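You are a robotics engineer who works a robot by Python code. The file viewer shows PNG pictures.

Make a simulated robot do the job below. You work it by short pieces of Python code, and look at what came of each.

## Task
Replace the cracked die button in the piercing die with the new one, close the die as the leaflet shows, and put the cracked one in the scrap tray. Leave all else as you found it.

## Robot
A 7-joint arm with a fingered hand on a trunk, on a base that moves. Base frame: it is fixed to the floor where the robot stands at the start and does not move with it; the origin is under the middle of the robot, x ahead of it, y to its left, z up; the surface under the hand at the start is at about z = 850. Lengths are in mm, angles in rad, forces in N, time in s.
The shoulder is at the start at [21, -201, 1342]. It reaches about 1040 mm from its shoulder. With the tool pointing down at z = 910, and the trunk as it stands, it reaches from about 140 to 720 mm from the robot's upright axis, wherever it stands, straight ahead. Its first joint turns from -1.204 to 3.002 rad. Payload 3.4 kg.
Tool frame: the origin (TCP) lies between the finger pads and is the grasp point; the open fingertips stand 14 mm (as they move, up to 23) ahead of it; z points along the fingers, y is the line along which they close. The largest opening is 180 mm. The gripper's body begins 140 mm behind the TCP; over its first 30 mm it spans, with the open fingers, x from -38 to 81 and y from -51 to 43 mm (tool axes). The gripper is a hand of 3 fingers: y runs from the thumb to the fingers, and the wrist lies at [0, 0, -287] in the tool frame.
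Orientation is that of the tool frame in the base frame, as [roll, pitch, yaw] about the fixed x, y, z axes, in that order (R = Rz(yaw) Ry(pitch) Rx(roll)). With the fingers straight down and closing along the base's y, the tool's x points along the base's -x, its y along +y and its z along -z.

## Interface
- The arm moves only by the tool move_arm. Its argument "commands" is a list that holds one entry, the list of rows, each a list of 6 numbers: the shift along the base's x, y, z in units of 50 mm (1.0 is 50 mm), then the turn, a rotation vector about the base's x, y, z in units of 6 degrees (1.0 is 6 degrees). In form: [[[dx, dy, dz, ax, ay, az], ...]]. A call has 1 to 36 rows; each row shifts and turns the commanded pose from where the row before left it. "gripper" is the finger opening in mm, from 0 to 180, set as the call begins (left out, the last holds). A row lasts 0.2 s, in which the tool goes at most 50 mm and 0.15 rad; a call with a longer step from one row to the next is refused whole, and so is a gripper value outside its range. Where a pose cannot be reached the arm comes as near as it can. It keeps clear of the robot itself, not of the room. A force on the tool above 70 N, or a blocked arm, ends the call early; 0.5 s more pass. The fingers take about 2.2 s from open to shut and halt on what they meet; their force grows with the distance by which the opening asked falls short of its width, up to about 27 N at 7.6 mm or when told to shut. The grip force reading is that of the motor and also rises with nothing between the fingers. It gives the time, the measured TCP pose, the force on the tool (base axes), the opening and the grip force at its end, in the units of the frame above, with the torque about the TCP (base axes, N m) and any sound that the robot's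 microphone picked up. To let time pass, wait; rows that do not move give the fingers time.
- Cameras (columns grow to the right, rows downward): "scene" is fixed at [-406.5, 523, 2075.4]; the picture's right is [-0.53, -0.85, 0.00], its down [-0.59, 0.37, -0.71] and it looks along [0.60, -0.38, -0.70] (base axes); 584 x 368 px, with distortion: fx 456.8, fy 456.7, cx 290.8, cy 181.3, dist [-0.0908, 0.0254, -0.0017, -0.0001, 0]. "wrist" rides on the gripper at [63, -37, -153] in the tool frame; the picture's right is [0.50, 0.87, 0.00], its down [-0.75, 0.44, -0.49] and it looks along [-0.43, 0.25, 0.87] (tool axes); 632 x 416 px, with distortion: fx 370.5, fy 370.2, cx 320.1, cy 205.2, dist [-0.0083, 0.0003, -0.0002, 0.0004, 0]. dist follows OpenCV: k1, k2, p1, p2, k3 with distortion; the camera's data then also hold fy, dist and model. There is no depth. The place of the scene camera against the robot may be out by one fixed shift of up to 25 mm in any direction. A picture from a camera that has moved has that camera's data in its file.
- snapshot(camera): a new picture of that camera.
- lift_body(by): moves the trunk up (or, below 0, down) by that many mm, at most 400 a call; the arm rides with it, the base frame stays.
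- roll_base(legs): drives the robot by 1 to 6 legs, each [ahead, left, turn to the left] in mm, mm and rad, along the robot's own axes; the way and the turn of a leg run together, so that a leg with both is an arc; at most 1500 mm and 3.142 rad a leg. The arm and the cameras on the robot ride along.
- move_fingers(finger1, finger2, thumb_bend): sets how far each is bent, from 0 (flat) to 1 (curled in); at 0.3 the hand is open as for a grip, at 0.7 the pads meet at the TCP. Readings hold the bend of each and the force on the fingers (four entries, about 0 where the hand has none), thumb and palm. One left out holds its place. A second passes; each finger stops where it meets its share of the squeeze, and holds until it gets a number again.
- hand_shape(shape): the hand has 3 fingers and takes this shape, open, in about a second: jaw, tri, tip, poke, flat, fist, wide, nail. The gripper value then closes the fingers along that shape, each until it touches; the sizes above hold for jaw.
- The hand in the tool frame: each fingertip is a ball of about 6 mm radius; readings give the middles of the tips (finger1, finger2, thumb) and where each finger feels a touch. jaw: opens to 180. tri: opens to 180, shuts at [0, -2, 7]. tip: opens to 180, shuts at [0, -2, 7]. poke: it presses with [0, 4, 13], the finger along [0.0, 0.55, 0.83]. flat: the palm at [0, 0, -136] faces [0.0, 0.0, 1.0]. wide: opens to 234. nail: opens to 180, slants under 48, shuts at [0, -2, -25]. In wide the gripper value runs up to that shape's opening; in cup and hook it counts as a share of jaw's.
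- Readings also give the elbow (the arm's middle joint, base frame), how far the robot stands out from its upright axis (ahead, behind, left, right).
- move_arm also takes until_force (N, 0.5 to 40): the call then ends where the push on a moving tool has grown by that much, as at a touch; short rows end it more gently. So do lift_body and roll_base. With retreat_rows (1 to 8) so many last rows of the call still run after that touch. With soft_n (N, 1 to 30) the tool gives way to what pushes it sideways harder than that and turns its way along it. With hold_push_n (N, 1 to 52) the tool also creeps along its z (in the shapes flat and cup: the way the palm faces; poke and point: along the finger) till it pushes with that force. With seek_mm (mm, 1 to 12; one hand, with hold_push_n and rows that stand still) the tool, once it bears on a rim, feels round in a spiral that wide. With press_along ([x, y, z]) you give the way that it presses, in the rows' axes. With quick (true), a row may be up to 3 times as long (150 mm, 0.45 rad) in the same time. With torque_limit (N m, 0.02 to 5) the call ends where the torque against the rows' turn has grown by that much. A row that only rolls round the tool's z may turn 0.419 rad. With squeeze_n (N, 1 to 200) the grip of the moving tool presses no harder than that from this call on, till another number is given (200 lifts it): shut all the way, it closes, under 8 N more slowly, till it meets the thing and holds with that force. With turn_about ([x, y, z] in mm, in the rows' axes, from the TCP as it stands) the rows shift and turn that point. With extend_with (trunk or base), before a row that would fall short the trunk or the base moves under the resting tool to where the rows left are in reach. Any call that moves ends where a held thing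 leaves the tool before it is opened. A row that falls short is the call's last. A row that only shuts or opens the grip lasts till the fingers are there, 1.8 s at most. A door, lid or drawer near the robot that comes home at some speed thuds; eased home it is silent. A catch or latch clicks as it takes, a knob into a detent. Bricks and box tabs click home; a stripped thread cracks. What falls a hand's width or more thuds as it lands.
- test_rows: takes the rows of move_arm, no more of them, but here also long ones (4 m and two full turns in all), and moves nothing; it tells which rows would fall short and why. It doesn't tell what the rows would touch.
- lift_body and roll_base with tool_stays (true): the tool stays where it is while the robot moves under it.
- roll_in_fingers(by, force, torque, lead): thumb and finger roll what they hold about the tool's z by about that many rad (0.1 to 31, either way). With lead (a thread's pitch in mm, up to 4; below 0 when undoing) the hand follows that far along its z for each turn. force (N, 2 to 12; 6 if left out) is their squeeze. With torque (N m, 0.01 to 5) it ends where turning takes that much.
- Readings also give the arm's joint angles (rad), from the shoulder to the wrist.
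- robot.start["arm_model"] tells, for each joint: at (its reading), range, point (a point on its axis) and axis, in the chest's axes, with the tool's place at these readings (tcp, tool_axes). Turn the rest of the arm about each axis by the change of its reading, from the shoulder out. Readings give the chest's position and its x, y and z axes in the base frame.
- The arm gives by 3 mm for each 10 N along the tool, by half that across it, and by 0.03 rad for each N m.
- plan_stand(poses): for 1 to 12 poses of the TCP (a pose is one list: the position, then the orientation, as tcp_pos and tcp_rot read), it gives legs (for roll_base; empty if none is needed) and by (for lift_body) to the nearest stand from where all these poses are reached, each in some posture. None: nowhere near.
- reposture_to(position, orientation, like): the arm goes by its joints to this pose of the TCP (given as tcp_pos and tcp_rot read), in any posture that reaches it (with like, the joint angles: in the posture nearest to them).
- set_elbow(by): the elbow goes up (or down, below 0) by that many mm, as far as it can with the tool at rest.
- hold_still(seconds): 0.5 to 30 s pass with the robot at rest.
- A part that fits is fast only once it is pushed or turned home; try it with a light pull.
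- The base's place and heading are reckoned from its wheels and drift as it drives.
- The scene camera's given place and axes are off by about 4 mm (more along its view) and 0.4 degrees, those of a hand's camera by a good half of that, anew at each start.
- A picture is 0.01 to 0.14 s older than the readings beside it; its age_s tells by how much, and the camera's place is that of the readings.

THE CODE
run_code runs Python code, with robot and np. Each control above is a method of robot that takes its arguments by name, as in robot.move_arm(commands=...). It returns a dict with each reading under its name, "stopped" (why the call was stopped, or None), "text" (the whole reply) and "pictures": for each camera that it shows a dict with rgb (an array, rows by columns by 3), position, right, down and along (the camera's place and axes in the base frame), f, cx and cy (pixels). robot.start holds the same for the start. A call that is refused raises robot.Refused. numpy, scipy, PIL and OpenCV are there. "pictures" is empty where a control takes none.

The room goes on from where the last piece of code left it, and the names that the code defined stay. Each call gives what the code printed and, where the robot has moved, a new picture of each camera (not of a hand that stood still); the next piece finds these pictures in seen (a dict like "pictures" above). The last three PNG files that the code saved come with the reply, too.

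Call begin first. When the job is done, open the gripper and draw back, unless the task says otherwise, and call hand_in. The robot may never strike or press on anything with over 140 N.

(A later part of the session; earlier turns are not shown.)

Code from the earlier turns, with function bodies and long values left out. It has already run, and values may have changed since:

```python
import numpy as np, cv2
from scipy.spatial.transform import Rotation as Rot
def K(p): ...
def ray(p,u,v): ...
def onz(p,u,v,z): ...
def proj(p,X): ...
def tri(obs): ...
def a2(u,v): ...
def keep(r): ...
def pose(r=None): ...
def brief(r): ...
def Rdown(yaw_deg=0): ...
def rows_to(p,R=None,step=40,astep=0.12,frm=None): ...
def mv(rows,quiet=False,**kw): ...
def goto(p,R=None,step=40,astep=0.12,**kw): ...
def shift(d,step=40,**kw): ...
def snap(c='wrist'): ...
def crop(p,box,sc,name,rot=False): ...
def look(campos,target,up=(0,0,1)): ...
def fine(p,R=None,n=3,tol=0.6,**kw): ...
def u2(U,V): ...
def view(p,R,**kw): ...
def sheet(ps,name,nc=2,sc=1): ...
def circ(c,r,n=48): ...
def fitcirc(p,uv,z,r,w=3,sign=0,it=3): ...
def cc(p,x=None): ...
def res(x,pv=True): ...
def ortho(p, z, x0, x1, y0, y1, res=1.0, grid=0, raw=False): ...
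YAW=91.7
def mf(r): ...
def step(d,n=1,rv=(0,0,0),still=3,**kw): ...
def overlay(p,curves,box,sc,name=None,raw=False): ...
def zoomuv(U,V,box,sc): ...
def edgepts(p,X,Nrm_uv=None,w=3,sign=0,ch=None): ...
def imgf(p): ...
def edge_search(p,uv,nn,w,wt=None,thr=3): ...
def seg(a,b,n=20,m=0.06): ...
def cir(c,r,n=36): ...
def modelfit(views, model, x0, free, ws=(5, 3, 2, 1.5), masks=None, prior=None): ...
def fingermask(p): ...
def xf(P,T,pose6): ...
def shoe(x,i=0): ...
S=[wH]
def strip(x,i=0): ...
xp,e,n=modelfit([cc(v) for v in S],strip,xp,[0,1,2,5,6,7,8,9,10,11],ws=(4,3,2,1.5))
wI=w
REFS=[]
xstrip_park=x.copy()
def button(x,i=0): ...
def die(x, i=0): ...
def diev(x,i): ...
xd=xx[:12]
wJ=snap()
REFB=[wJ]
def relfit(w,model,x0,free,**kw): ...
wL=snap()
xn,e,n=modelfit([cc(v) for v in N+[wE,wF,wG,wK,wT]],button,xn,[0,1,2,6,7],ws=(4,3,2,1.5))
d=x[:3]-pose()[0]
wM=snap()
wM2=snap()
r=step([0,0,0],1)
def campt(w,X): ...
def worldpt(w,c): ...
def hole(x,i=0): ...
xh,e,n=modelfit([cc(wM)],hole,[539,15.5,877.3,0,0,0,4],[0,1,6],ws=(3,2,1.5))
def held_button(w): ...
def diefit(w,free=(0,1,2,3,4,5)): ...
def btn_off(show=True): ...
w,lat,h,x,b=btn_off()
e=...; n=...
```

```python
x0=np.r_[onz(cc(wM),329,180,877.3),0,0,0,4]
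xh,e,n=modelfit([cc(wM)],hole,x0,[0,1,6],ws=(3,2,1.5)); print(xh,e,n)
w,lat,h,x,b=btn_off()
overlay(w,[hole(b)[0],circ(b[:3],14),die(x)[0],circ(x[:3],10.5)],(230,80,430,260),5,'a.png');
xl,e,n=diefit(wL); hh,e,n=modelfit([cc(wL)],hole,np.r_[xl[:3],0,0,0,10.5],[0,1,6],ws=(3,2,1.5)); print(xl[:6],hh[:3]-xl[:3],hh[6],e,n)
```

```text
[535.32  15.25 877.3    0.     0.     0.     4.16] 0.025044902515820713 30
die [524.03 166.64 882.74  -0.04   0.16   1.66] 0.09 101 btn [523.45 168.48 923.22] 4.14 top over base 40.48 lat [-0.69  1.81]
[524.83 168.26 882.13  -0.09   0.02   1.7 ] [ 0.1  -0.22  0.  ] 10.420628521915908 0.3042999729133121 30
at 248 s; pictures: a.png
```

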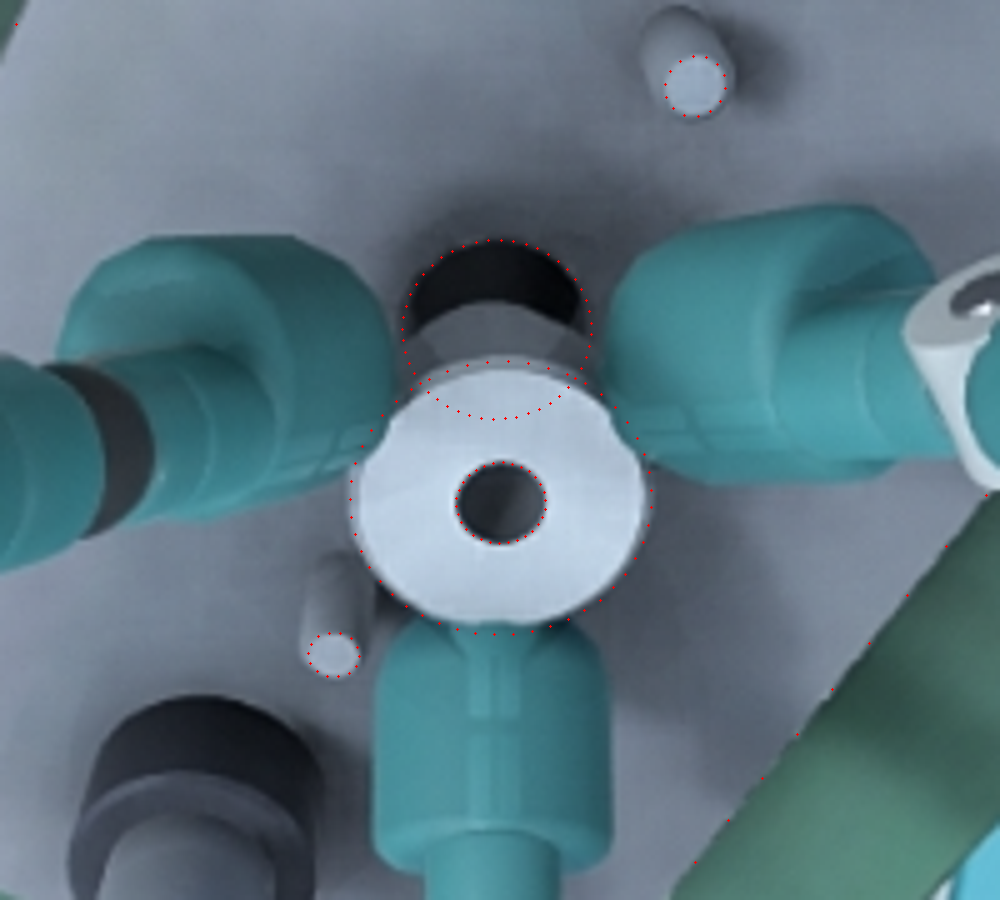

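```python
tgt=np.array([-0.3,0.45])
r=step([*(tgt-lat[:2]),-11],4,until_force=2)
w,lat,h,x,b=btn_off()
for i in range(2):
    if np.linalg.norm(tgt-lat[:2])<0.3: break
    r=step([*(tgt-lat[:2]),0],1); w,lat,h,x,b=btn_off()
```

```text
t 249.2 pos [526.9, 167.5, 914.3] rot [-3.14, -0.004, -1.542] F [0.16, 0.18, -0.74] T [-0.02, -0.01, 0.0] w 24.8 ff [12.6, 12.9, 0.0, 0.1, 7.7] stop None {}
die [524.9  167.51 883.07  -0.08   0.11   1.62] 0.1 102 btn [524.01 167.89 911.44] 4.14 top over base 28.37 lat [-0.94  0.34]
t 250.1 pos [529.4, 168.8, 913.5] rot [-3.14, -0.004, -1.542] F [-0.28, -0.05, -0.95] T [-0.01, 0.01, 0.02] w 24.8 ff [12.6, 12.8, 0.0, 0.0, 7.7] stop None {}
die [526.3  167.27 882.9   -0.05  -0.04   1.65] 0.09 101 btn [526.55 168.48 911.74] 4.14 top over base 28.84 lat [0.26 1.19]
t 251.0 pos [527.7, 168.1, 914.6] rot [-3.14, -0.004, -1.542] F [0.02, -0.02, -0.77] T [0.0, 0.04, -0.02] w 24.8 ff [12.7, 12.9, 0.0, 0.1, 7.7] stop None {}
die [525.5  166.59 883.13  -0.06   0.05   1.68] 0.09 99 btn [524.96 167.48 912.24] 4.15 top over base 29.11 lat [-0.57  0.86]
at 251 s; pictures: scene, wrist
```

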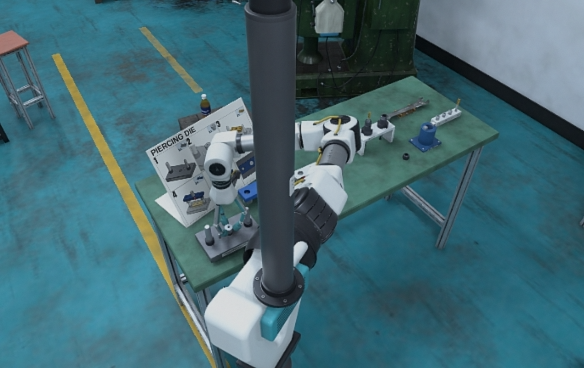

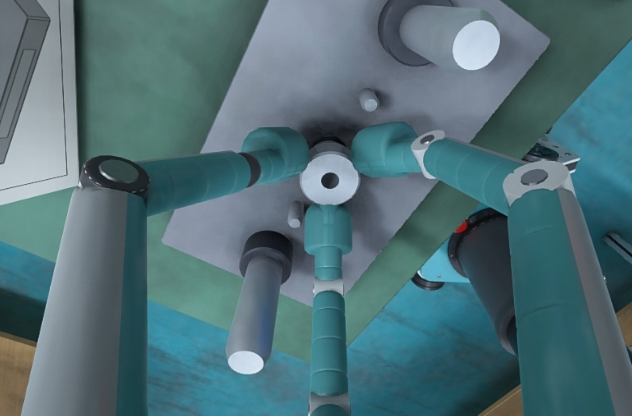

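```python
r=step([0.1,-0.2,-8],8,until_force=3)
w,lat,h,x,b=btn_off()
if not r['stopped']:
    r=step([0,0,-12],12,until_force=3)
    w,lat,h,x,b=btn_off()
print(r['fingertips'],r.get('touch'))
```

```text
t 253.4 pos [528.3, 168.9, 906.7] rot [-3.14, -0.004, -1.542] F [-0.44, -0.07, 0.63] T [-0.01, 0.05, -0.01] w 23.8 ff [13.2, 13.0, 0.0, 0.1, 6.7] stop None {}
die [525.12 168.07 882.4   -0.16   0.05   1.64] 0.1 104 btn [525.04 168.95 904.24] 4.16 top over base 21.84 lat [-0.1   0.82]
t 256.6 pos [527.8, 167.5, 894.2] rot [-3.14, -0.004, -1.542] F [-0.26, -0.13, 1.26] T [-0.01, 0.01, -0.01] w 23.9 ff [12.7, 12.9, 0.0, 0.0, 7.7] stop None {}
die [526.09 167.48 882.76  -0.05   0.02   1.66] 0.1 100 btn [525.78 168.37 892.26] 4.15 top over base 9.5 lat [-0.32  0.88]
[[14.9, 10.3, 6.8], [-15.4, 10.2, 7.3], [0.2, -15.9, 8.0]] [[11.9, 8.4, 7.4], [-12.1, 8.9, 7.4], [0.1, -12.0, 7.1]]
at 257 s; pictures: scene, wrist
```

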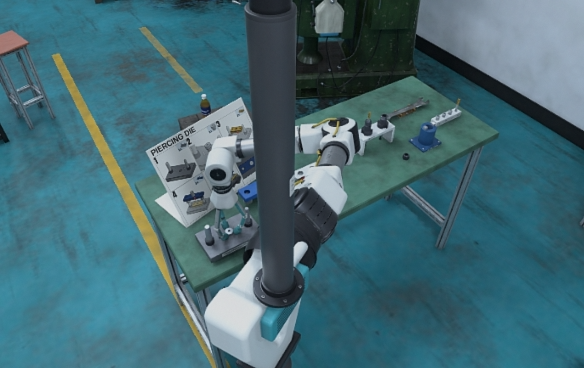

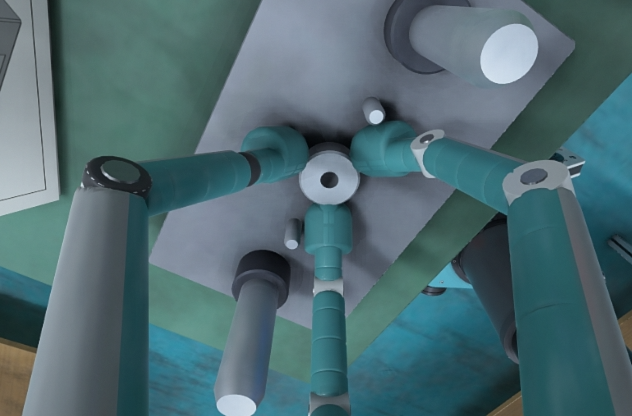

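```python
r=step([0,0,-3],6,until_force=4); print(r['fingertips'],r.get('touch'))
r=step([0,0,0],1,gripper=42,still=4)
r=step([-1.8,-0.3,24],4,still=0)
r=step([0,0,0],1,gripper=7,still=4)
r=step([0,0,-14],14,still=3,until_force=5); print(r['fingertips'],r.get('touch'))
r=step([0,0,0],1)
w=snap(); print(diefit(w))
r=step([0,0,12],2,still=0)
r=step([0,0,0],1,gripper=60,still=4)
w=snap(); wN=w; x,e,n=diefit(w); print(x[:6])
hh,e,n=modelfit([cc(w)],hole,np.r_[x[:3]+[0,0,12],0,0,0,4],[0,1,6],ws=(3,2,1.5)); print(hh[:3]-x[:3],hh[6],e,n)
overlay(w,[hole(hh)[0],circ(x[:3]+[0,0,12],14),circ(x[:3],14)],(230,70,430,250),5,'a.png');
```

```text
t 258.6 pos [527.9, 167.4, 894.1] rot [-3.14, -0.004, -1.54] F [-0.7, 0.3, 1.1] T [0.01, 0.0, 0.04] w 24.1 ff [12.8, 13.3, 0.0, 0.1, 7.4] stop stopped in row 7: the force on the tool changed by as much as was asked; the commanded pose now lies on the row's line, as far along as the tool got {}
[[14.9, 10.3, 6.8], [-15.4, 10.2, 7.3], [0.2, -15.9, 8.0]] [[12.1, 6.9, 6.5], [-11.8, 8.2, 6.6], [0.2, -11.2, 7.7]]
t 261.1 pos [528.3, 167.2, 893.7] rot [-3.14, -0.004, -1.542] F [0.12, -0.23, 1.51] T [0.07, 0.03, 0.0] w 43.2 ff [0.5, 0.8, 0.1, 0.1, 0.0] stop None {}
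t 262.4 pos [525.8, 167.1, 917.4] rot [-3.14, -0.004, -1.542] F [0.0, 0.5, 0.2] T [-0.02, 0.02, -0.01] w 42.5 ff [0.0, 0.0, 0.1, 0.1, 0.0] stop None {}
t 264.3 pos [525.7, 167.2, 917.5] rot [-3.14, -0.004, -1.542] F [0.0, 0.13, 0.03] T [0.0, 0.0, -0.04] w 8.1 ff [0.0, 0.0, 0.1, 0.0, 0.1] stop None {}
t 268.2 pos [526.9, 166.8, 905.0] rot [-3.14, -0.004, -1.542] F [-0.89, -0.76, 4.31] T [0.04, 0.01, 0.01] w 7.2 ff [0.0, 0.0, 0.1, 0.1, 0.0] stop stopped in row 17: the force on the tool changed by as much as was asked; the commanded pose now lies on the row's line, as far along as the tool got {}
[[4.6, 3.2, 4.3], [-4.4, 3.7, 5.4], [0.5, -5.9, 6.3]] None
t 269.7 pos [526.2, 167.3, 907.3] rot [-3.14, -0.004, -1.542] F [-0.08, 0.06, 1.5] T [0.01, -0.03, 0.01] w 6.3 ff [0.1, 1.0, 0.1, 0.0, 1.4] stop None {}
(array([524.9 , 168.37, 882.75,  -0.05,   0.05,   1.67,  59.75,  99.76,  72.02,  80.44,  36.03,  18.12]), 0.09587638311778852, 101)
t 270.6 pos [526.1, 166.5, 917.8] rot [-3.14, -0.004, -1.542] F [-0.2, 0.0, 0.1] T [0.01, 0.01, -0.02] w 7.2 ff [0.0, 0.1, 0.0, 0.1, 0.0] stop None {}
t 272.4 pos [526.1, 166.7, 918.0] rot [-3.14, -0.004, -1.542] F [0.11, 0.01, 0.0] T [0.0, 0.0, -0.01] w 59.0 ff [0.1, 0.0, 0.0, 0.0, 0.0] stop None {}
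[525.7  166.93 882.29  -0.01   0.02   1.6 ]
[ 0.3  -0.12 12.  ] 4.075437641018273 0.014298504672856508 30
at 272 s; pictures: scene, wrist, a.png
```

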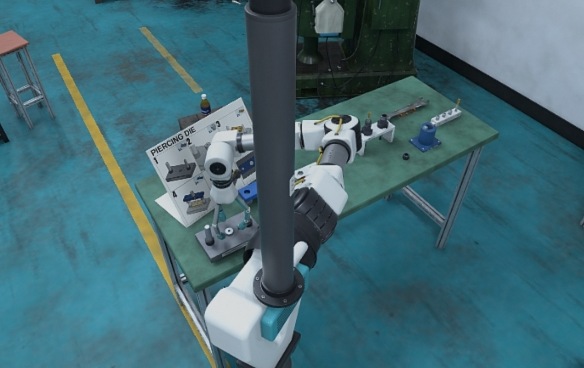

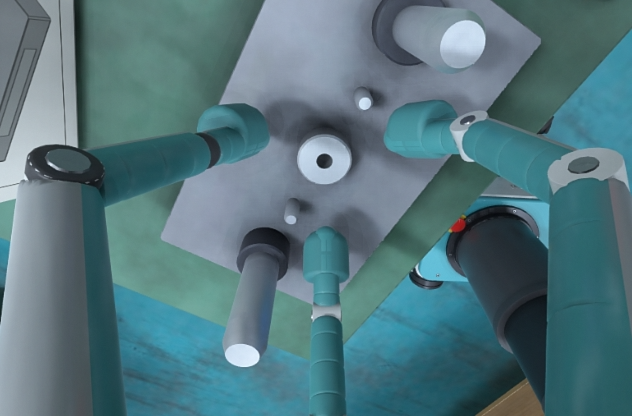

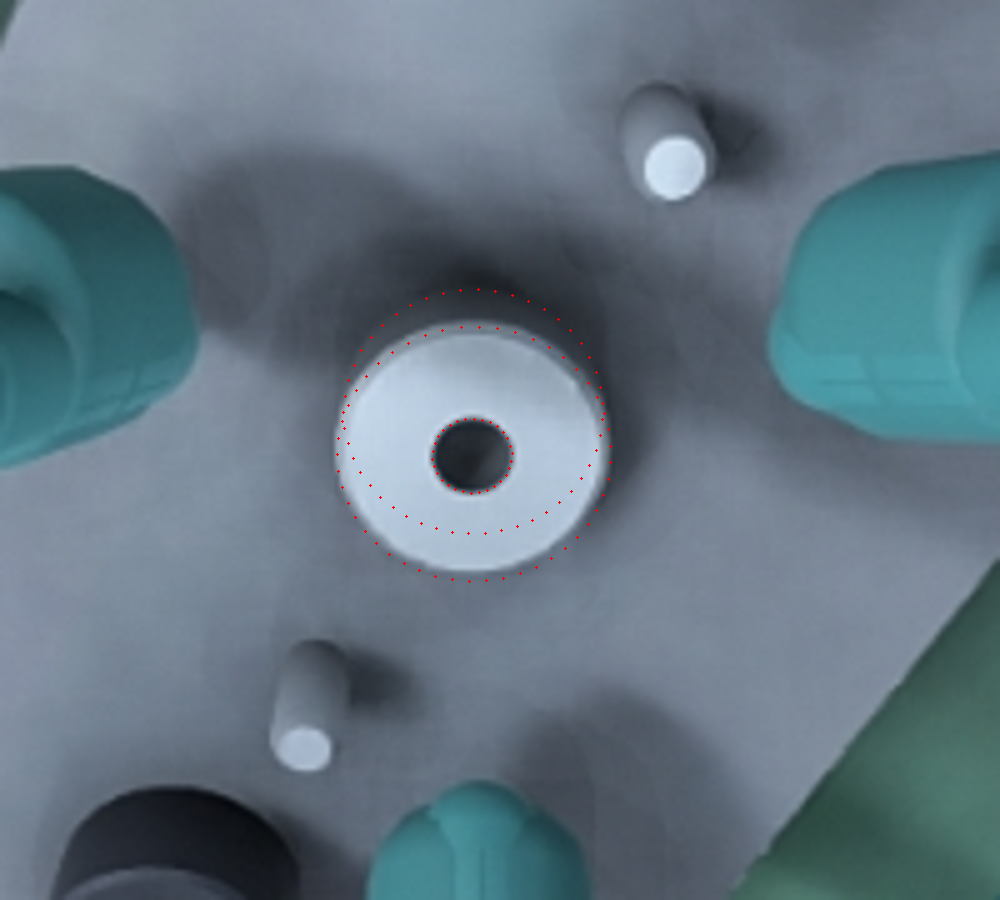

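```python
r=step([0,0,85],5,still=0)
r=goto([461,-17,1000],Rdown(91.4),gripper=88)
r=goto([461.5,-17,895],Rdown(91.4),step=20); r=step([0,0,0],1)
w=snap(); x,e,n=relfit(w,strip,xstrip_park,[0,1,5]); d=x[:3]-pose()[0]; print(x[:6],e,n,d)
r=step([d[0]-10.5,d[1],-20],4,still=0,until_force=3)
r=step([0,0,-14],14,still=0,until_force=2.5)
r=step([0,0,1.6],1); print(r['fingertips'],r.get('touch'))
w=snap(); x,e,n=relfit(w,strip,xstrip_park,[0,1,5]); d=x[:3]-pose()[0]; print(x[:6],e,n,d)
```

```text
t 274.0 pos [528.0, 166.3, 1003.0] rot [-3.14, -0.004, -1.542] F [0.0, 0.0, 0.3] T [0.01, -0.01, 0.01] w 59.0 ff [0.0, 0.0, 0.0, 0.0, 0.0] stop None {}
t 275.6 pos [459.1, -14.8, 1000.3] rot [-3.138, -0.002, -1.542] F [0.2, -0.3, 0.3] T [0.04, 0.02, -0.01] w 88.0 gf 0.0 stop None
t 277.4 pos [461.8, -20.3, 895.1] rot [3.137, 0.002, -1.55] F [-0.3, -0.3, -0.3] T [0.0, 0.0, -0.01] w 88.0 gf 0.0 stop None
t 278.3 pos [461.8, -20.0, 895.1] rot [3.137, 0.002, -1.55] F [-0.09, -0.06, -0.35] T [0.03, 0.0, -0.01] w 88.0 ff [0.1, 0.0, 0.0, 0.0, 0.0] stop None {}
[471.02 -17.25 869.74   0.17  -0.29   1.42] 0.1112826328702107 70 [  9.22   2.75 -25.36]
t 279.7 pos [459.3, -15.8, 874.6] rot [3.137, 0.002, -1.55] F [0.3, -0.2, 0.3] T [0.0, -0.01, -0.01] w 88.0 ff [0.0, 0.1, 0.0, 0.0, 0.1] stop None {}
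t 282.9 pos [459.3, -15.9, 864.0] rot [3.137, 0.004, -1.55] F [0.1, 0.2, 0.4] T [0.01, 0.0, -0.02] w 88.3 ff [0.1, 0.5, 0.0, 0.1, 0.4] stop stopped in row 14: the force on the tool changed by as much as was asked; the commanded pose now lies on the row's line, as far along as the tool got {}
t 283.8 pos [459.2, -15.3, 865.2] rot [3.137, 0.002, -1.55] F [0.15, 0.05, -0.24] T [0.01, 0.04, -0.01] w 88.2 ff [0.0, 0.1, 0.0, 0.0, 0.1] stop None {}
[[43.7, 25.0, 7.2], [-43.7, 24.8, 7.2], [-0.2, -51.2, 7.1]] None
[470.25 -17.01 869.74   0.17  -0.29   1.41] 0.10141731395655325 75 [11.05 -1.71  4.54]
at 284 s; pictures: scene, wrist
```

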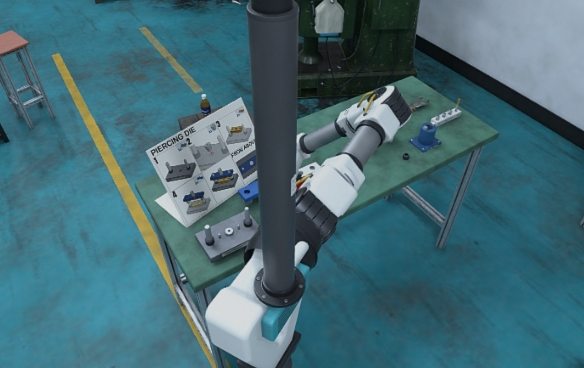

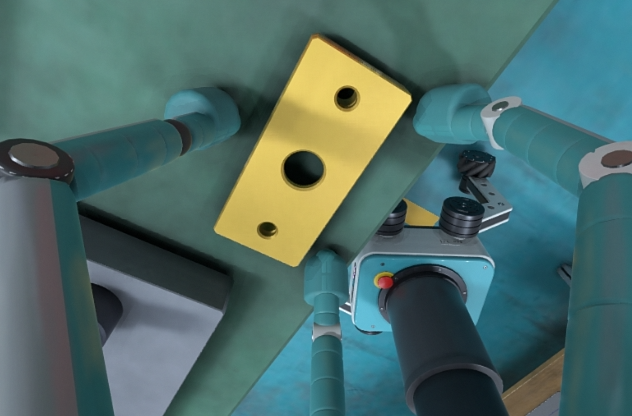

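```python
r=step([-0.5,-1.4,1.2],1,gripper=72)
r=step([0,0,0],1,gripper=0,squeeze_n=12,still=6); print(r['fingertips'],r.get('touch'))
w=snap(); x,e,n=modelfit([cc(w)],strip,x,range(6)); print(x[:6],e,n,x[:3]-pose()[0]); wP=w; xP=x.copy()
r=step([0,0,15],5); print(r['fingertips'],r.get('touch'))
w=snap(); x0=x.copy(); x0[:3]+=w['position']-wP['position']; x,e,n=modelfit([cc(w)],strip,x0,range(6)); print(x[:6],e,n,x[:3]-pose()[0]); wP=w; xP=x.copy()
```

```text
t 285.0 pos [459.8, -19.2, 866.7] rot [3.137, 0.002, -1.55] F [0.03, 0.09, 0.01] T [0.0, 0.02, 0.0] w 71.0 ff [0.1, 0.0, 0.0, 0.0, 0.0] stop None {}
t 288.2 pos [459.2, -17.4, 866.2] rot [3.137, 0.002, -1.55] F [-0.75, 0.36, 0.17] T [0.01, 0.03, 0.02] w 50.4 ff [7.3, 11.0, 0.0, 0.0, 17.0] stop None {}
[[14.7, 11.0, 5.0], [-10.9, 11.4, 6.5], [-0.3, -41.3, 7.0]] [[14.8, 6.9, 5.3], [-11.2, 8.0, 5.7], [0.9, -39.4, 6.2]]
[473.6  -18.38 870.48   0.01  -0.05   2.73] 0.14838091018437755 90 [14.4  -0.98  4.28]
t 289.9 pos [459.9, -17.2, 882.3] rot [3.133, 0.003, -1.55] F [0.04, 0.23, -5.71] T [-0.02, 0.11, 0.01] w 50.7 ff [7.1, 10.3, 0.0, 0.1, 17.5] stop None {}
[[14.7, 10.3, 4.8], [-10.7, 9.6, 6.0], [0.2, -43.3, 6.7]] [[15.6, 6.5, 4.7], [-11.2, 6.5, 6.3], [-0.5, -39.8, 7.6]]
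[477.11 -17.48 884.62   0.24  -0.05   2.78] 0.20171837612236257 90 [17.21 -0.28  2.32]
at 290 s; pictures: scene, wrist
```

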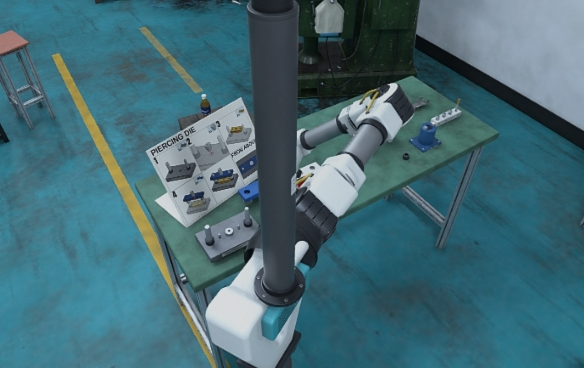

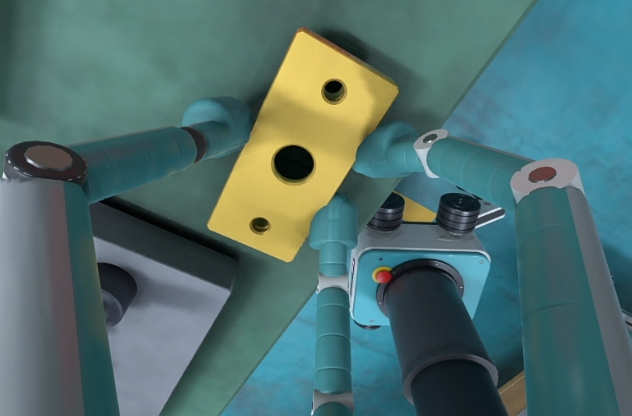

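```python
def camrel(w,x):
    q=cc(w); Rc=np.stack([q['right'],q['down'],q['along']],1)
    return Rc.T@(x[:3]-q['position']),Rc.T@Rot.from_euler('xyz',x[3:6],degrees=True).as_matrix()
def camabs(w,rel,x):
    q=cc(w); Rc=np.stack([q['right'],q['down'],q['along']],1); y=x.copy()
    y[:3]=q['position']+Rc@rel[0]; y[3:6]=Rot.from_matrix(Rc@rel[1]).as_euler('xyz',degrees=True); return y
def colmask(p,kind):
    im=p['rgb'].astype(float); r_,g_,b_=im[...,0],im[...,1],im[...,2]
    m=((r_>b_*1.25)&(r_>70)) if kind=='y' else ((b_>g_*1.35)&(b_>r_*1.7)&(b_>70))
    m=cv2.morphologyEx(m.astype(np.uint8),cv2.MORPH_OPEN,np.ones((3,3),np.uint8))
    m=cv2.morphologyEx(m,cv2.MORPH_CLOSE,np.ones((45,45),np.uint8))
    return cv2.dilate(m,np.ones((7,7),np.uint8))>0
HELD={'rel':camrel(wP,xP)}
def off(model,x0,kind,name=None,box=(130,0,560,416)):
    w=snap(); q=cc(w)
    xh_,e1,n1=modelfit([q],model,camabs(w,HELD['rel'],x0),range(6),masks=[fingermask(w)] if kind=='b' else None)
    HELD['rel']=camrel(w,xh_)
    m=fingermask(w)|colmask(w,kind)
    x,e,n=modelfit([q],die,HELD.get('die',xd),[0,1,2,5],masks=[m],ws=(6,4,3))
    x,e,n=modelfit([q],die,x,range(6),masks=[m],ws=(3,2,1.5),prior=lambda x:x[3:5]*2)
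    Rd=Rot.from_euler('xyz',x[3:6],degrees=True); up=Rd.apply([0,0,1]); d=xh_[:3]-x[:3]; h=d@up; lat=d-h*up
    print('  die',x[:6],round(e,2),n,'part',xh_[:6],round(e1,2),n1,'\n  h',round(h,2),'lat',lat[:2],'drot',xh_[3:6]-x[3:6])
    if name: overlay(w,[model(xh_)[0],die(x)[0]],box,3,name)
    return w,lat,h,xh_[3:6]-x[3:6]
r=step([0,0,120],6,still=0)
r=goto([508.3,167.8,1002],Rdown(90.1))
r=step([0,0,0],1)
w,lat,h,dr=off(strip,xp,'y','a.png')
```

```text
t 291.7 pos [461.1, -17.5, 1003.4] rot [3.134, 0.003, -1.548] F [1.5, -0.6, -5.3] T [0.02, 0.07, -0.02] w 50.7 ff [7.3, 10.1, 0.1, 0.1, 17.2] stop None {}
t 294.1 pos [507.8, 168.9, 999.6] rot [-3.139, 0.002, -1.567] F [-0.5, -0.4, -5.6] T [-0.02, 0.11, -0.05] w 50.7 gf 11.7 stop None
t 295.0 pos [507.8, 169.0, 999.5] rot [-3.141, 0.002, -1.567] F [-0.18, -0.11, -5.51] T [0.0, 0.11, -0.01] w 50.7 ff [7.3, 10.0, 0.0, 0.0, 17.3] stop None {}
  die [525.65 167.47 881.85  -0.05   0.06   1.77] 0.09 25 part [ 523.72  169.32 1000.08    1.54   -0.58    1.88] 0.12 85 
  h 118.23 lat [-2.05  1.74] drot [ 1.6  -0.63  0.11]
at 295 s; pictures: scene, wrist, a.png
```

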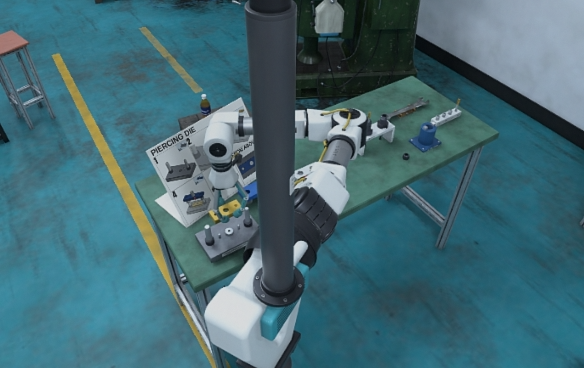

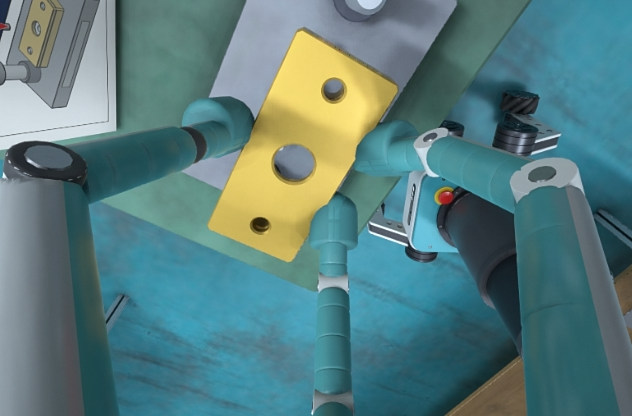

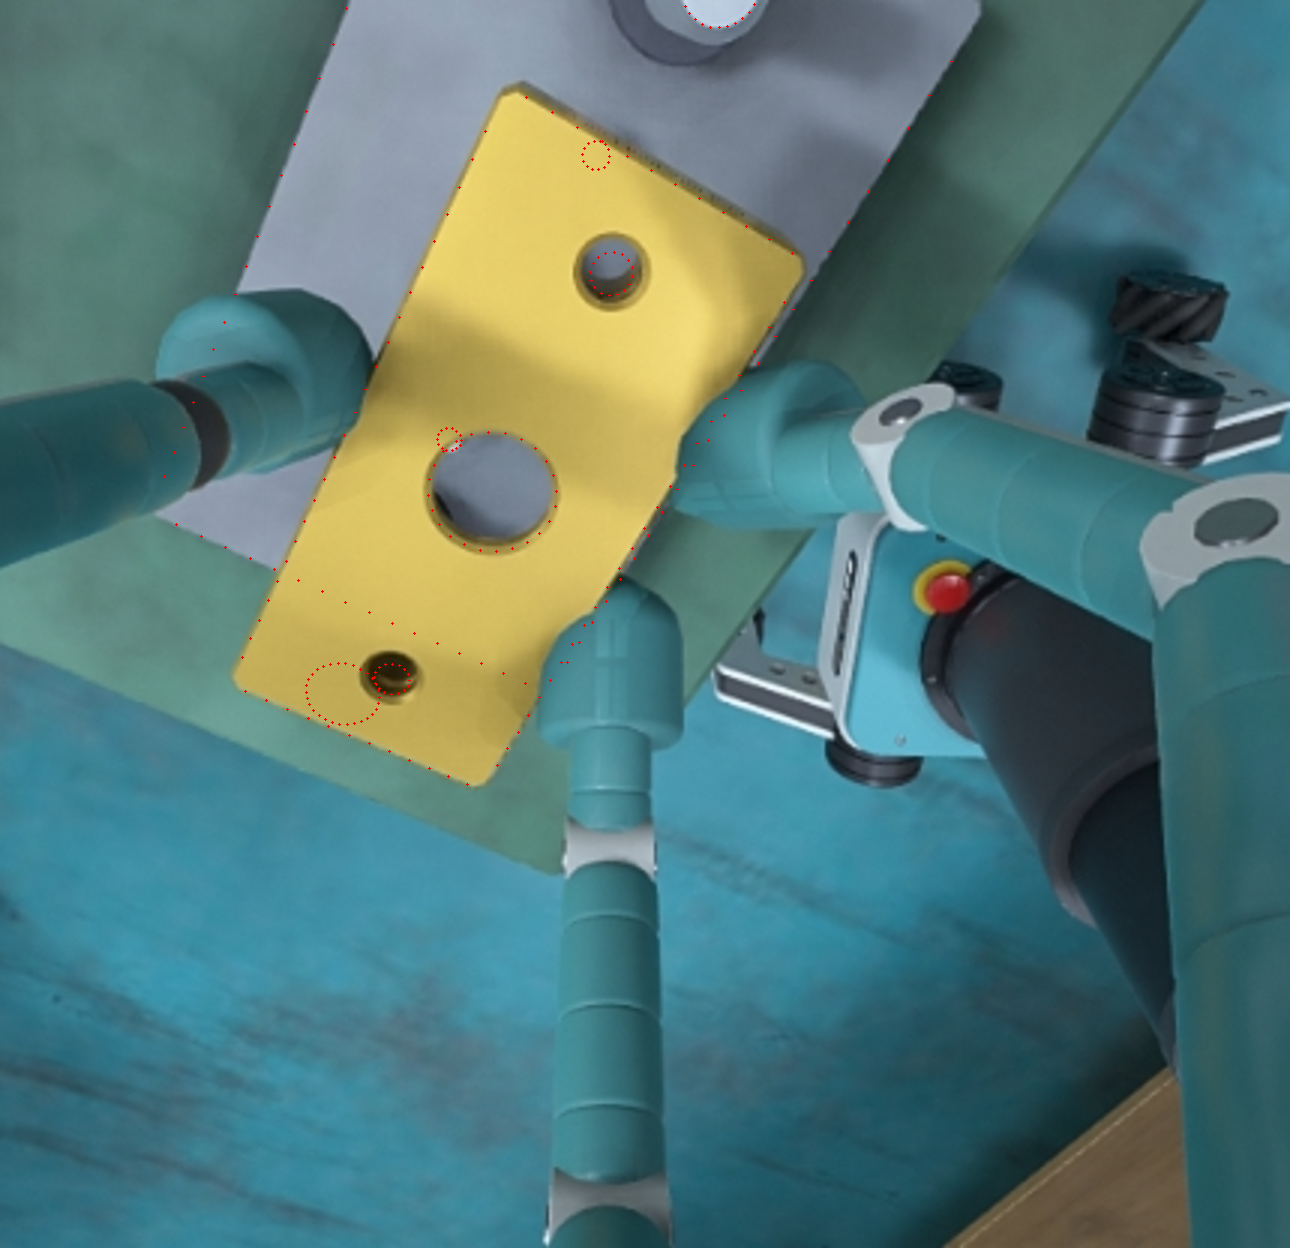

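```python
r=step([1.5,-1.2,-72],8,until_force=3)
w=snap()
def strip2(x,i=0):
    hw,hl,rc,rd,y1,y2=x[6:12]
    parts=[seg([hw,-hl,0],[hw,hl,0],24),seg([-hw,-hl,0],[-hw,hl,0],24),seg([-hw,hl,0],[hw,hl,0],12),seg([-hw,-hl,0],[hw,-hl,0],12),cir([0,0,0],rc,24),cir([0,y1,0],rd,24),cir([0,y2,0],rd,24)]
    return xf(np.vstack([a for a,b in parts]),np.vstack([b for a,b in parts]),x[:6])
# refine on the seated pictures
xq=xp.copy(); xq[6:12]=[22.5,49.6,10.1,5.2,36,-36]
for v in (wI,REFS[0],S[1],S[2],S[3]):
    m=fingermask(v)|colmask(v,'y'); xx,e,n=modelfit([cc(v)],die,xd,[0,1,2,5],masks=[m],ws=(6,4,3,2)); 
    x0=xq.copy(); x0[:3]=xx[:3]+[0,0,18]; x0[5]=xx[5]
    x,e,n=modelfit([cc(v)],strip2,x0,[0,1,5,6,7,8,9,10,11],ws=(1.5,1.2,1.0)); print(x[:3]-xx[:3],round(x[5]-xx[5],2),x[6:],round(e,2),n)
    if v is wI: overlay(v,[strip2(x)[0]],(200,20,440,280),5,'a.png')
```

```text
t 299.4 pos [507.6, 167.1, 930.2] rot [-3.141, 0.002, -1.567] F [0.02, -0.14, -5.78] T [0.0, 0.12, -0.01] w 50.7 ff [7.3, 10.1, 0.0, 0.0, 17.3] stop None {}
[ 0.35 -0.16 18.  ] -0.0 [ 22.45  49.36   9.77   5.09  35.82 -35.96] 0.1 126
[ 0.34 -0.18 18.  ] -0.02 [ 22.44  49.38   9.85   5.09  35.89 -35.94] 0.1 121
[ 0.15 -0.2  18.  ] -0.06 [ 22.62  49.48   9.15   5.    36.05 -35.78] 0.1 142
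[ 0.43  0.08 18.  ] -0.0 [ 22.64  49.41   9.64   5.    35.98 -35.86] 0.1 134
[-0.38 -0.29 18.  ] -0.05 [ 22.52  49.5    9.72   4.98  36.05 -35.96] 0.1 144
at 299 s; pictures: scene, wrist, a.png
```

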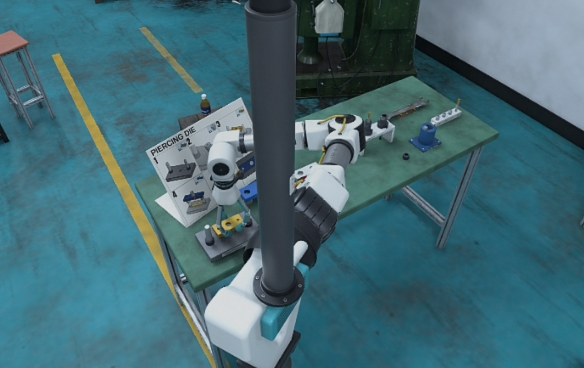

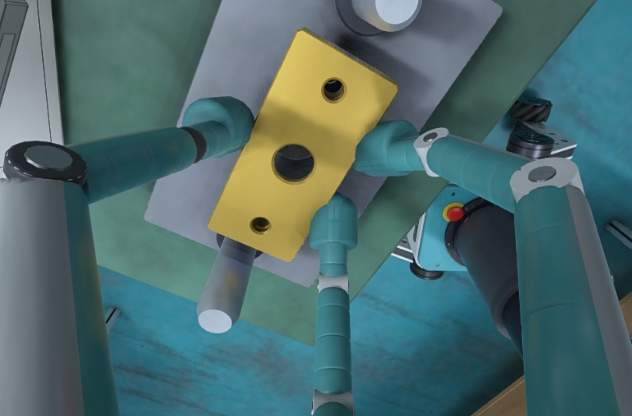

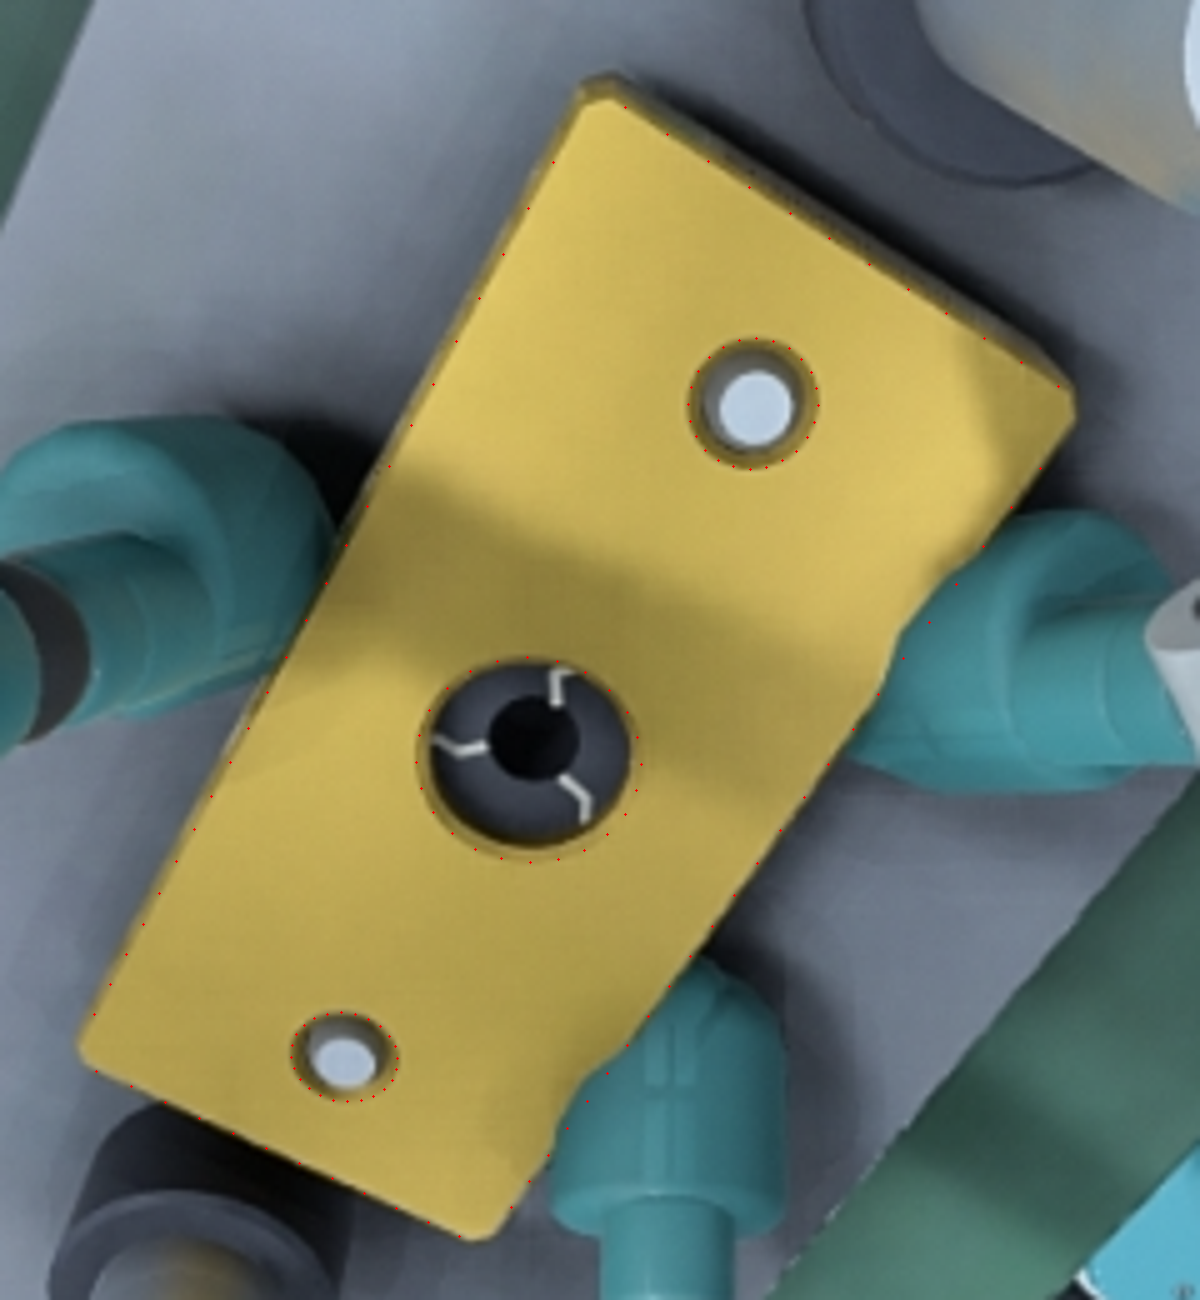

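```python
xq[6:12]=[22.45,49.4,9.85,5.08,35.92,-35.92]
def off(model,x0,kind,name=None,box=(130,0,560,416),w=None,ws=(3,2,1.5,1.0)):
    w=w or snap(); q=cc(w)
    xh_,e1,n1=modelfit([q],model,camabs(w,HELD['rel'],x0),range(6),masks=[fingermask(w)] if kind=='b' else None,ws=ws)
    HELD['rel']=camrel(w,xh_)
    m=fingermask(w)|colmask(w,kind)
    x,e,n=modelfit([q],die,HELD.get('die',xd),[0,1,2,5],masks=[m],ws=(6,4,3))
    x,e,n=modelfit([q],die,x,range(6),masks=[m],ws=(3,2,1.5),prior=lambda x:x[3:5]*2)
    Rd=Rot.from_euler('xyz',x[3:6],degrees=True); up=Rd.apply([0,0,1]); d=xh_[:3]-x[:3]; h=d@up; lat=d-h*up
    print('  die',x[:6],round(e,2),n,'part',xh_[:6],round(e1,2),n1,'\n  h',round(h,2),'lat',lat[:2],'drot',xh_[3:6]-x[3:6])
    if name: overlay(w,[model(xh_)[0],die(x)[0]],box,3,name)
    return w,lat,h,xh_[3:6]-x[3:6]
w,lat,h,dr=off(strip2,xq,'y','a.png')
```

```text
die [524.85 167.27 882.65  -0.03   0.1    1.74] 0.09 56 part [523.82 166.87 931.81   0.85  -0.52   1.99] 0.1 119 
  h 49.16 lat [-1.12 -0.43] drot [ 0.88 -0.62  0.24]
at 299 s; pictures: a.png
```

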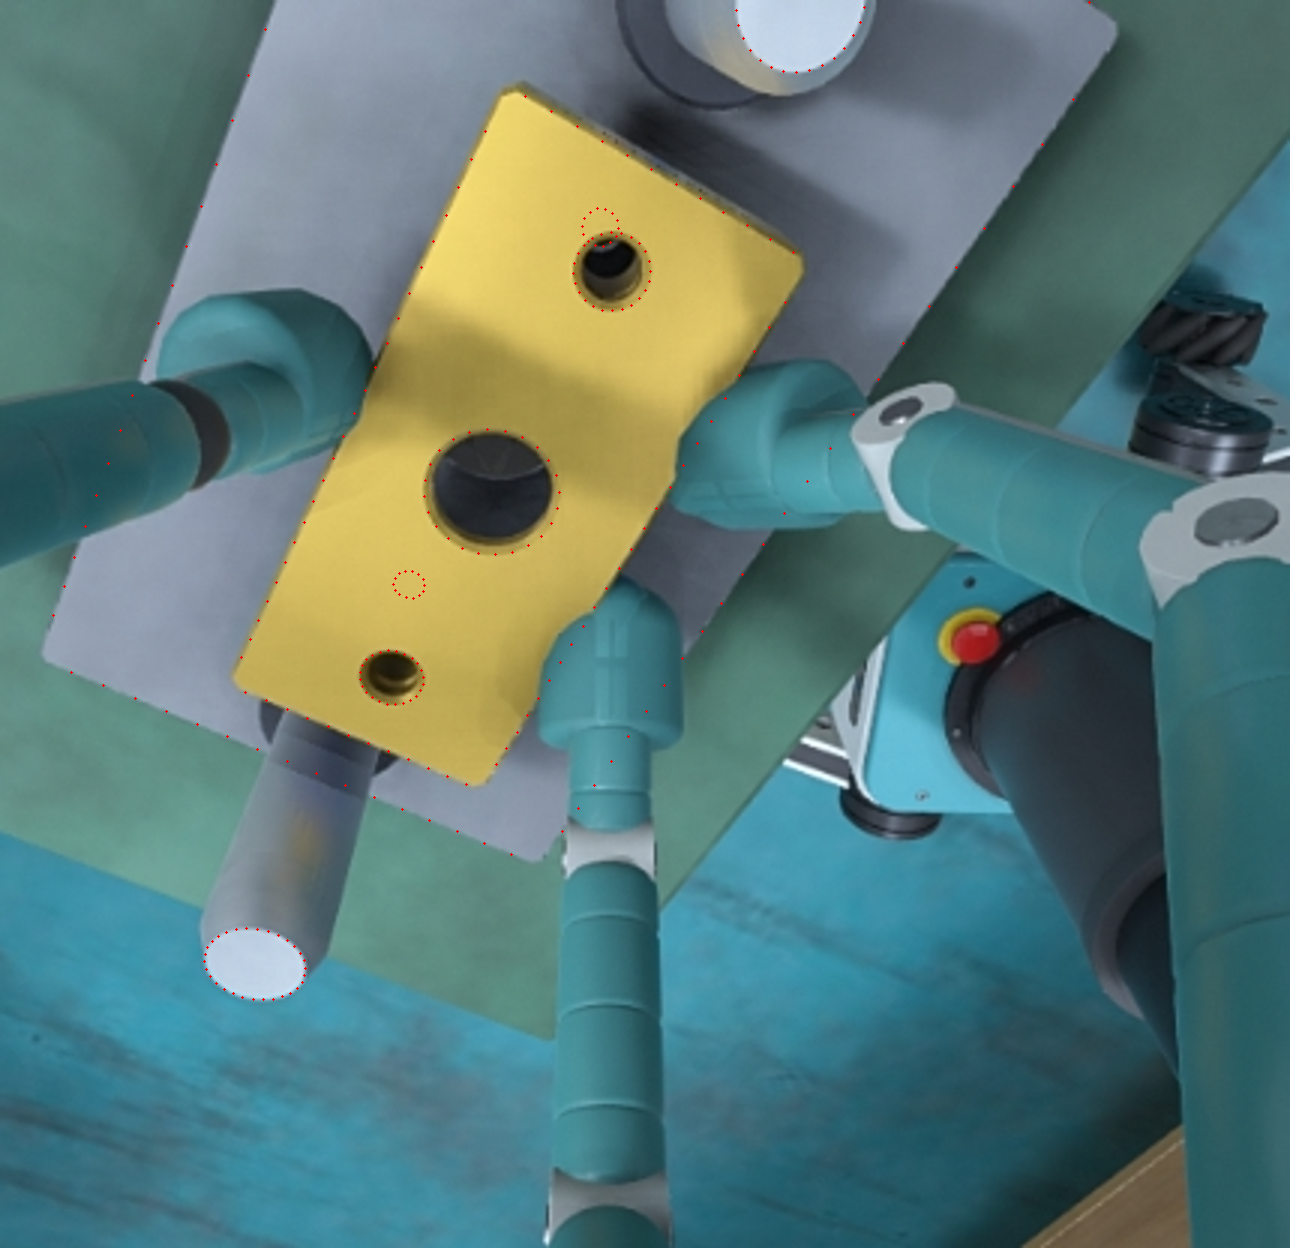

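```python
r=step([-lat[0]+0.1,-lat[1],-10],4,rv=-dr*np.array([0.8,0.8,1]),until_force=3)
w,lat,h,dr=off(strip2,xq,'y')
for i in range(2):
    if np.linalg.norm(lat[:2])<0.45 and abs(dr[2])<0.3: break
    r=step([-lat[0]*0.8,-lat[1]*0.8,0],1,rv=(0,0,-dr[2]*0.8)); w,lat,h,dr=off(strip2,xq,'y')
```

```text
t 300.9 pos [509.7, 166.9, 918.2] rot [3.139, -0.011, -1.575] F [-0.1, 0.16, -5.89] T [-0.01, 0.1, -0.02] w 50.7 ff [7.3, 9.9, 0.0, 0.0, 17.3] stop None {}
  die [525.83 167.11 882.29  -0.08   0.07   1.61] 0.09 56 part [526.59 166.49 920.87   0.28  -0.07   1.27] 0.1 114 
  h 38.58 lat [ 0.72 -0.67] drot [ 0.36 -0.14 -0.34]
t 301.8 pos [509.0, 168.1, 918.5] rot [3.138, -0.011, -1.568] F [-0.01, 0.15, -5.84] T [0.05, 0.09, -0.02] w 50.7 ff [7.2, 10.0, 0.1, 0.0, 17.4] stop None {}
  die [526.7  167.91 883.11   0.03   0.16   1.7 ] 0.07 56 part [526.55 168.34 922.09   0.1    0.06   1.83] 0.11 118 
  h 38.98 lat [-0.25  0.44] drot [ 0.07 -0.1   0.13]
t 302.7 pos [508.9, 168.1, 918.2] rot [3.136, -0.011, -1.57] F [-0.06, 0.03, -5.98] T [-0.03, 0.08, -0.01] w 50.7 ff [7.2, 10.0, 0.1, 0.0, 17.2] stop None {}
  die [526.61 167.9  883.13   0.     0.1    1.74] 0.08 52 part [526.38 168.23 921.65   0.14   0.14   1.78] 0.1 116 
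  h 38.52 lat [-0.3   0.33] drot [0.14 0.04 0.04]
at 303 s; pictures: scene, wrist
```

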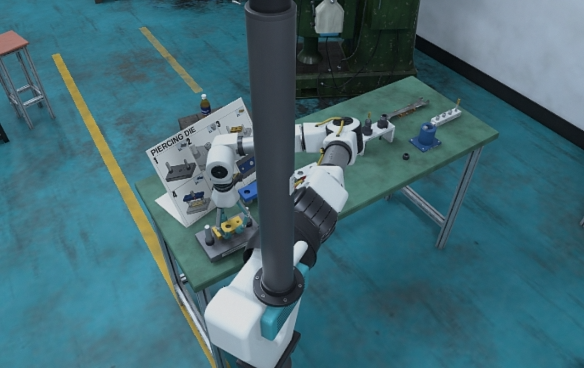

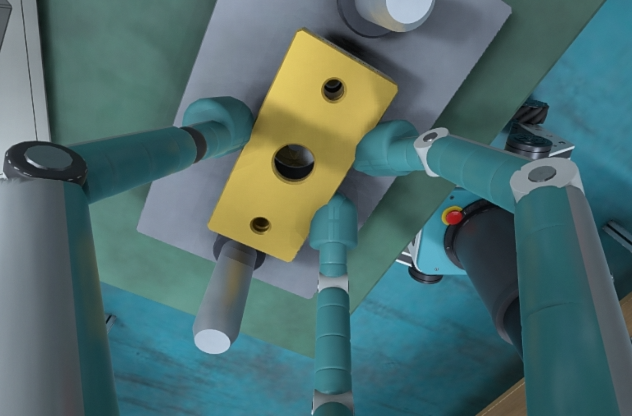

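```python
r=step([0.2,-0.2,-9],9,until_force=4)
w,lat,h,dr=off(strip2,xq,'y')
if not r['stopped']:
    r=step([0,0,-15],15,until_force=6)
    w,lat,h,dr=off(strip2,xq,'y')
crop(w,(180,0,460,290),4,'a.png')
```

```text
t 305.3 pos [509.5, 168.6, 909.6] rot [3.136, -0.011, -1.57] F [0.21, 0.15, -5.95] T [0.0, 0.08, 0.01] w 50.7 ff [7.3, 10.0, 0.0, 0.1, 17.1] stop None {}
  die [525.81 167.75 882.6    0.02   0.09   1.67] 0.09 57 part [526.04 167.48 912.01   0.18   0.3    1.69] 0.12 121 
  h 29.41 lat [ 0.19 -0.26] drot [0.16 0.21 0.02]
t 309.2 pos [508.8, 166.3, 897.4] rot [3.138, -0.011, -1.57] F [0.26, -1.32, 0.95] T [-0.04, 0.04, -0.02] w 50.8 ff [7.5, 10.4, 0.0, 0.1, 17.0] stop stopped in row 17: the force on the tool changed by as much as was asked; the commanded pose now lies on the row's line, as far along as the tool got {}
  die [526.9  166.83 882.93   0.02   0.06   1.75] 0.08 60 part [527.22 166.46 901.05  -0.17   0.14   1.76] 0.1 124 
  h 18.12 lat [ 0.3  -0.36] drot [-0.18  0.08  0.02]
at 309 s; pictures: scene, wrist, a.png
```

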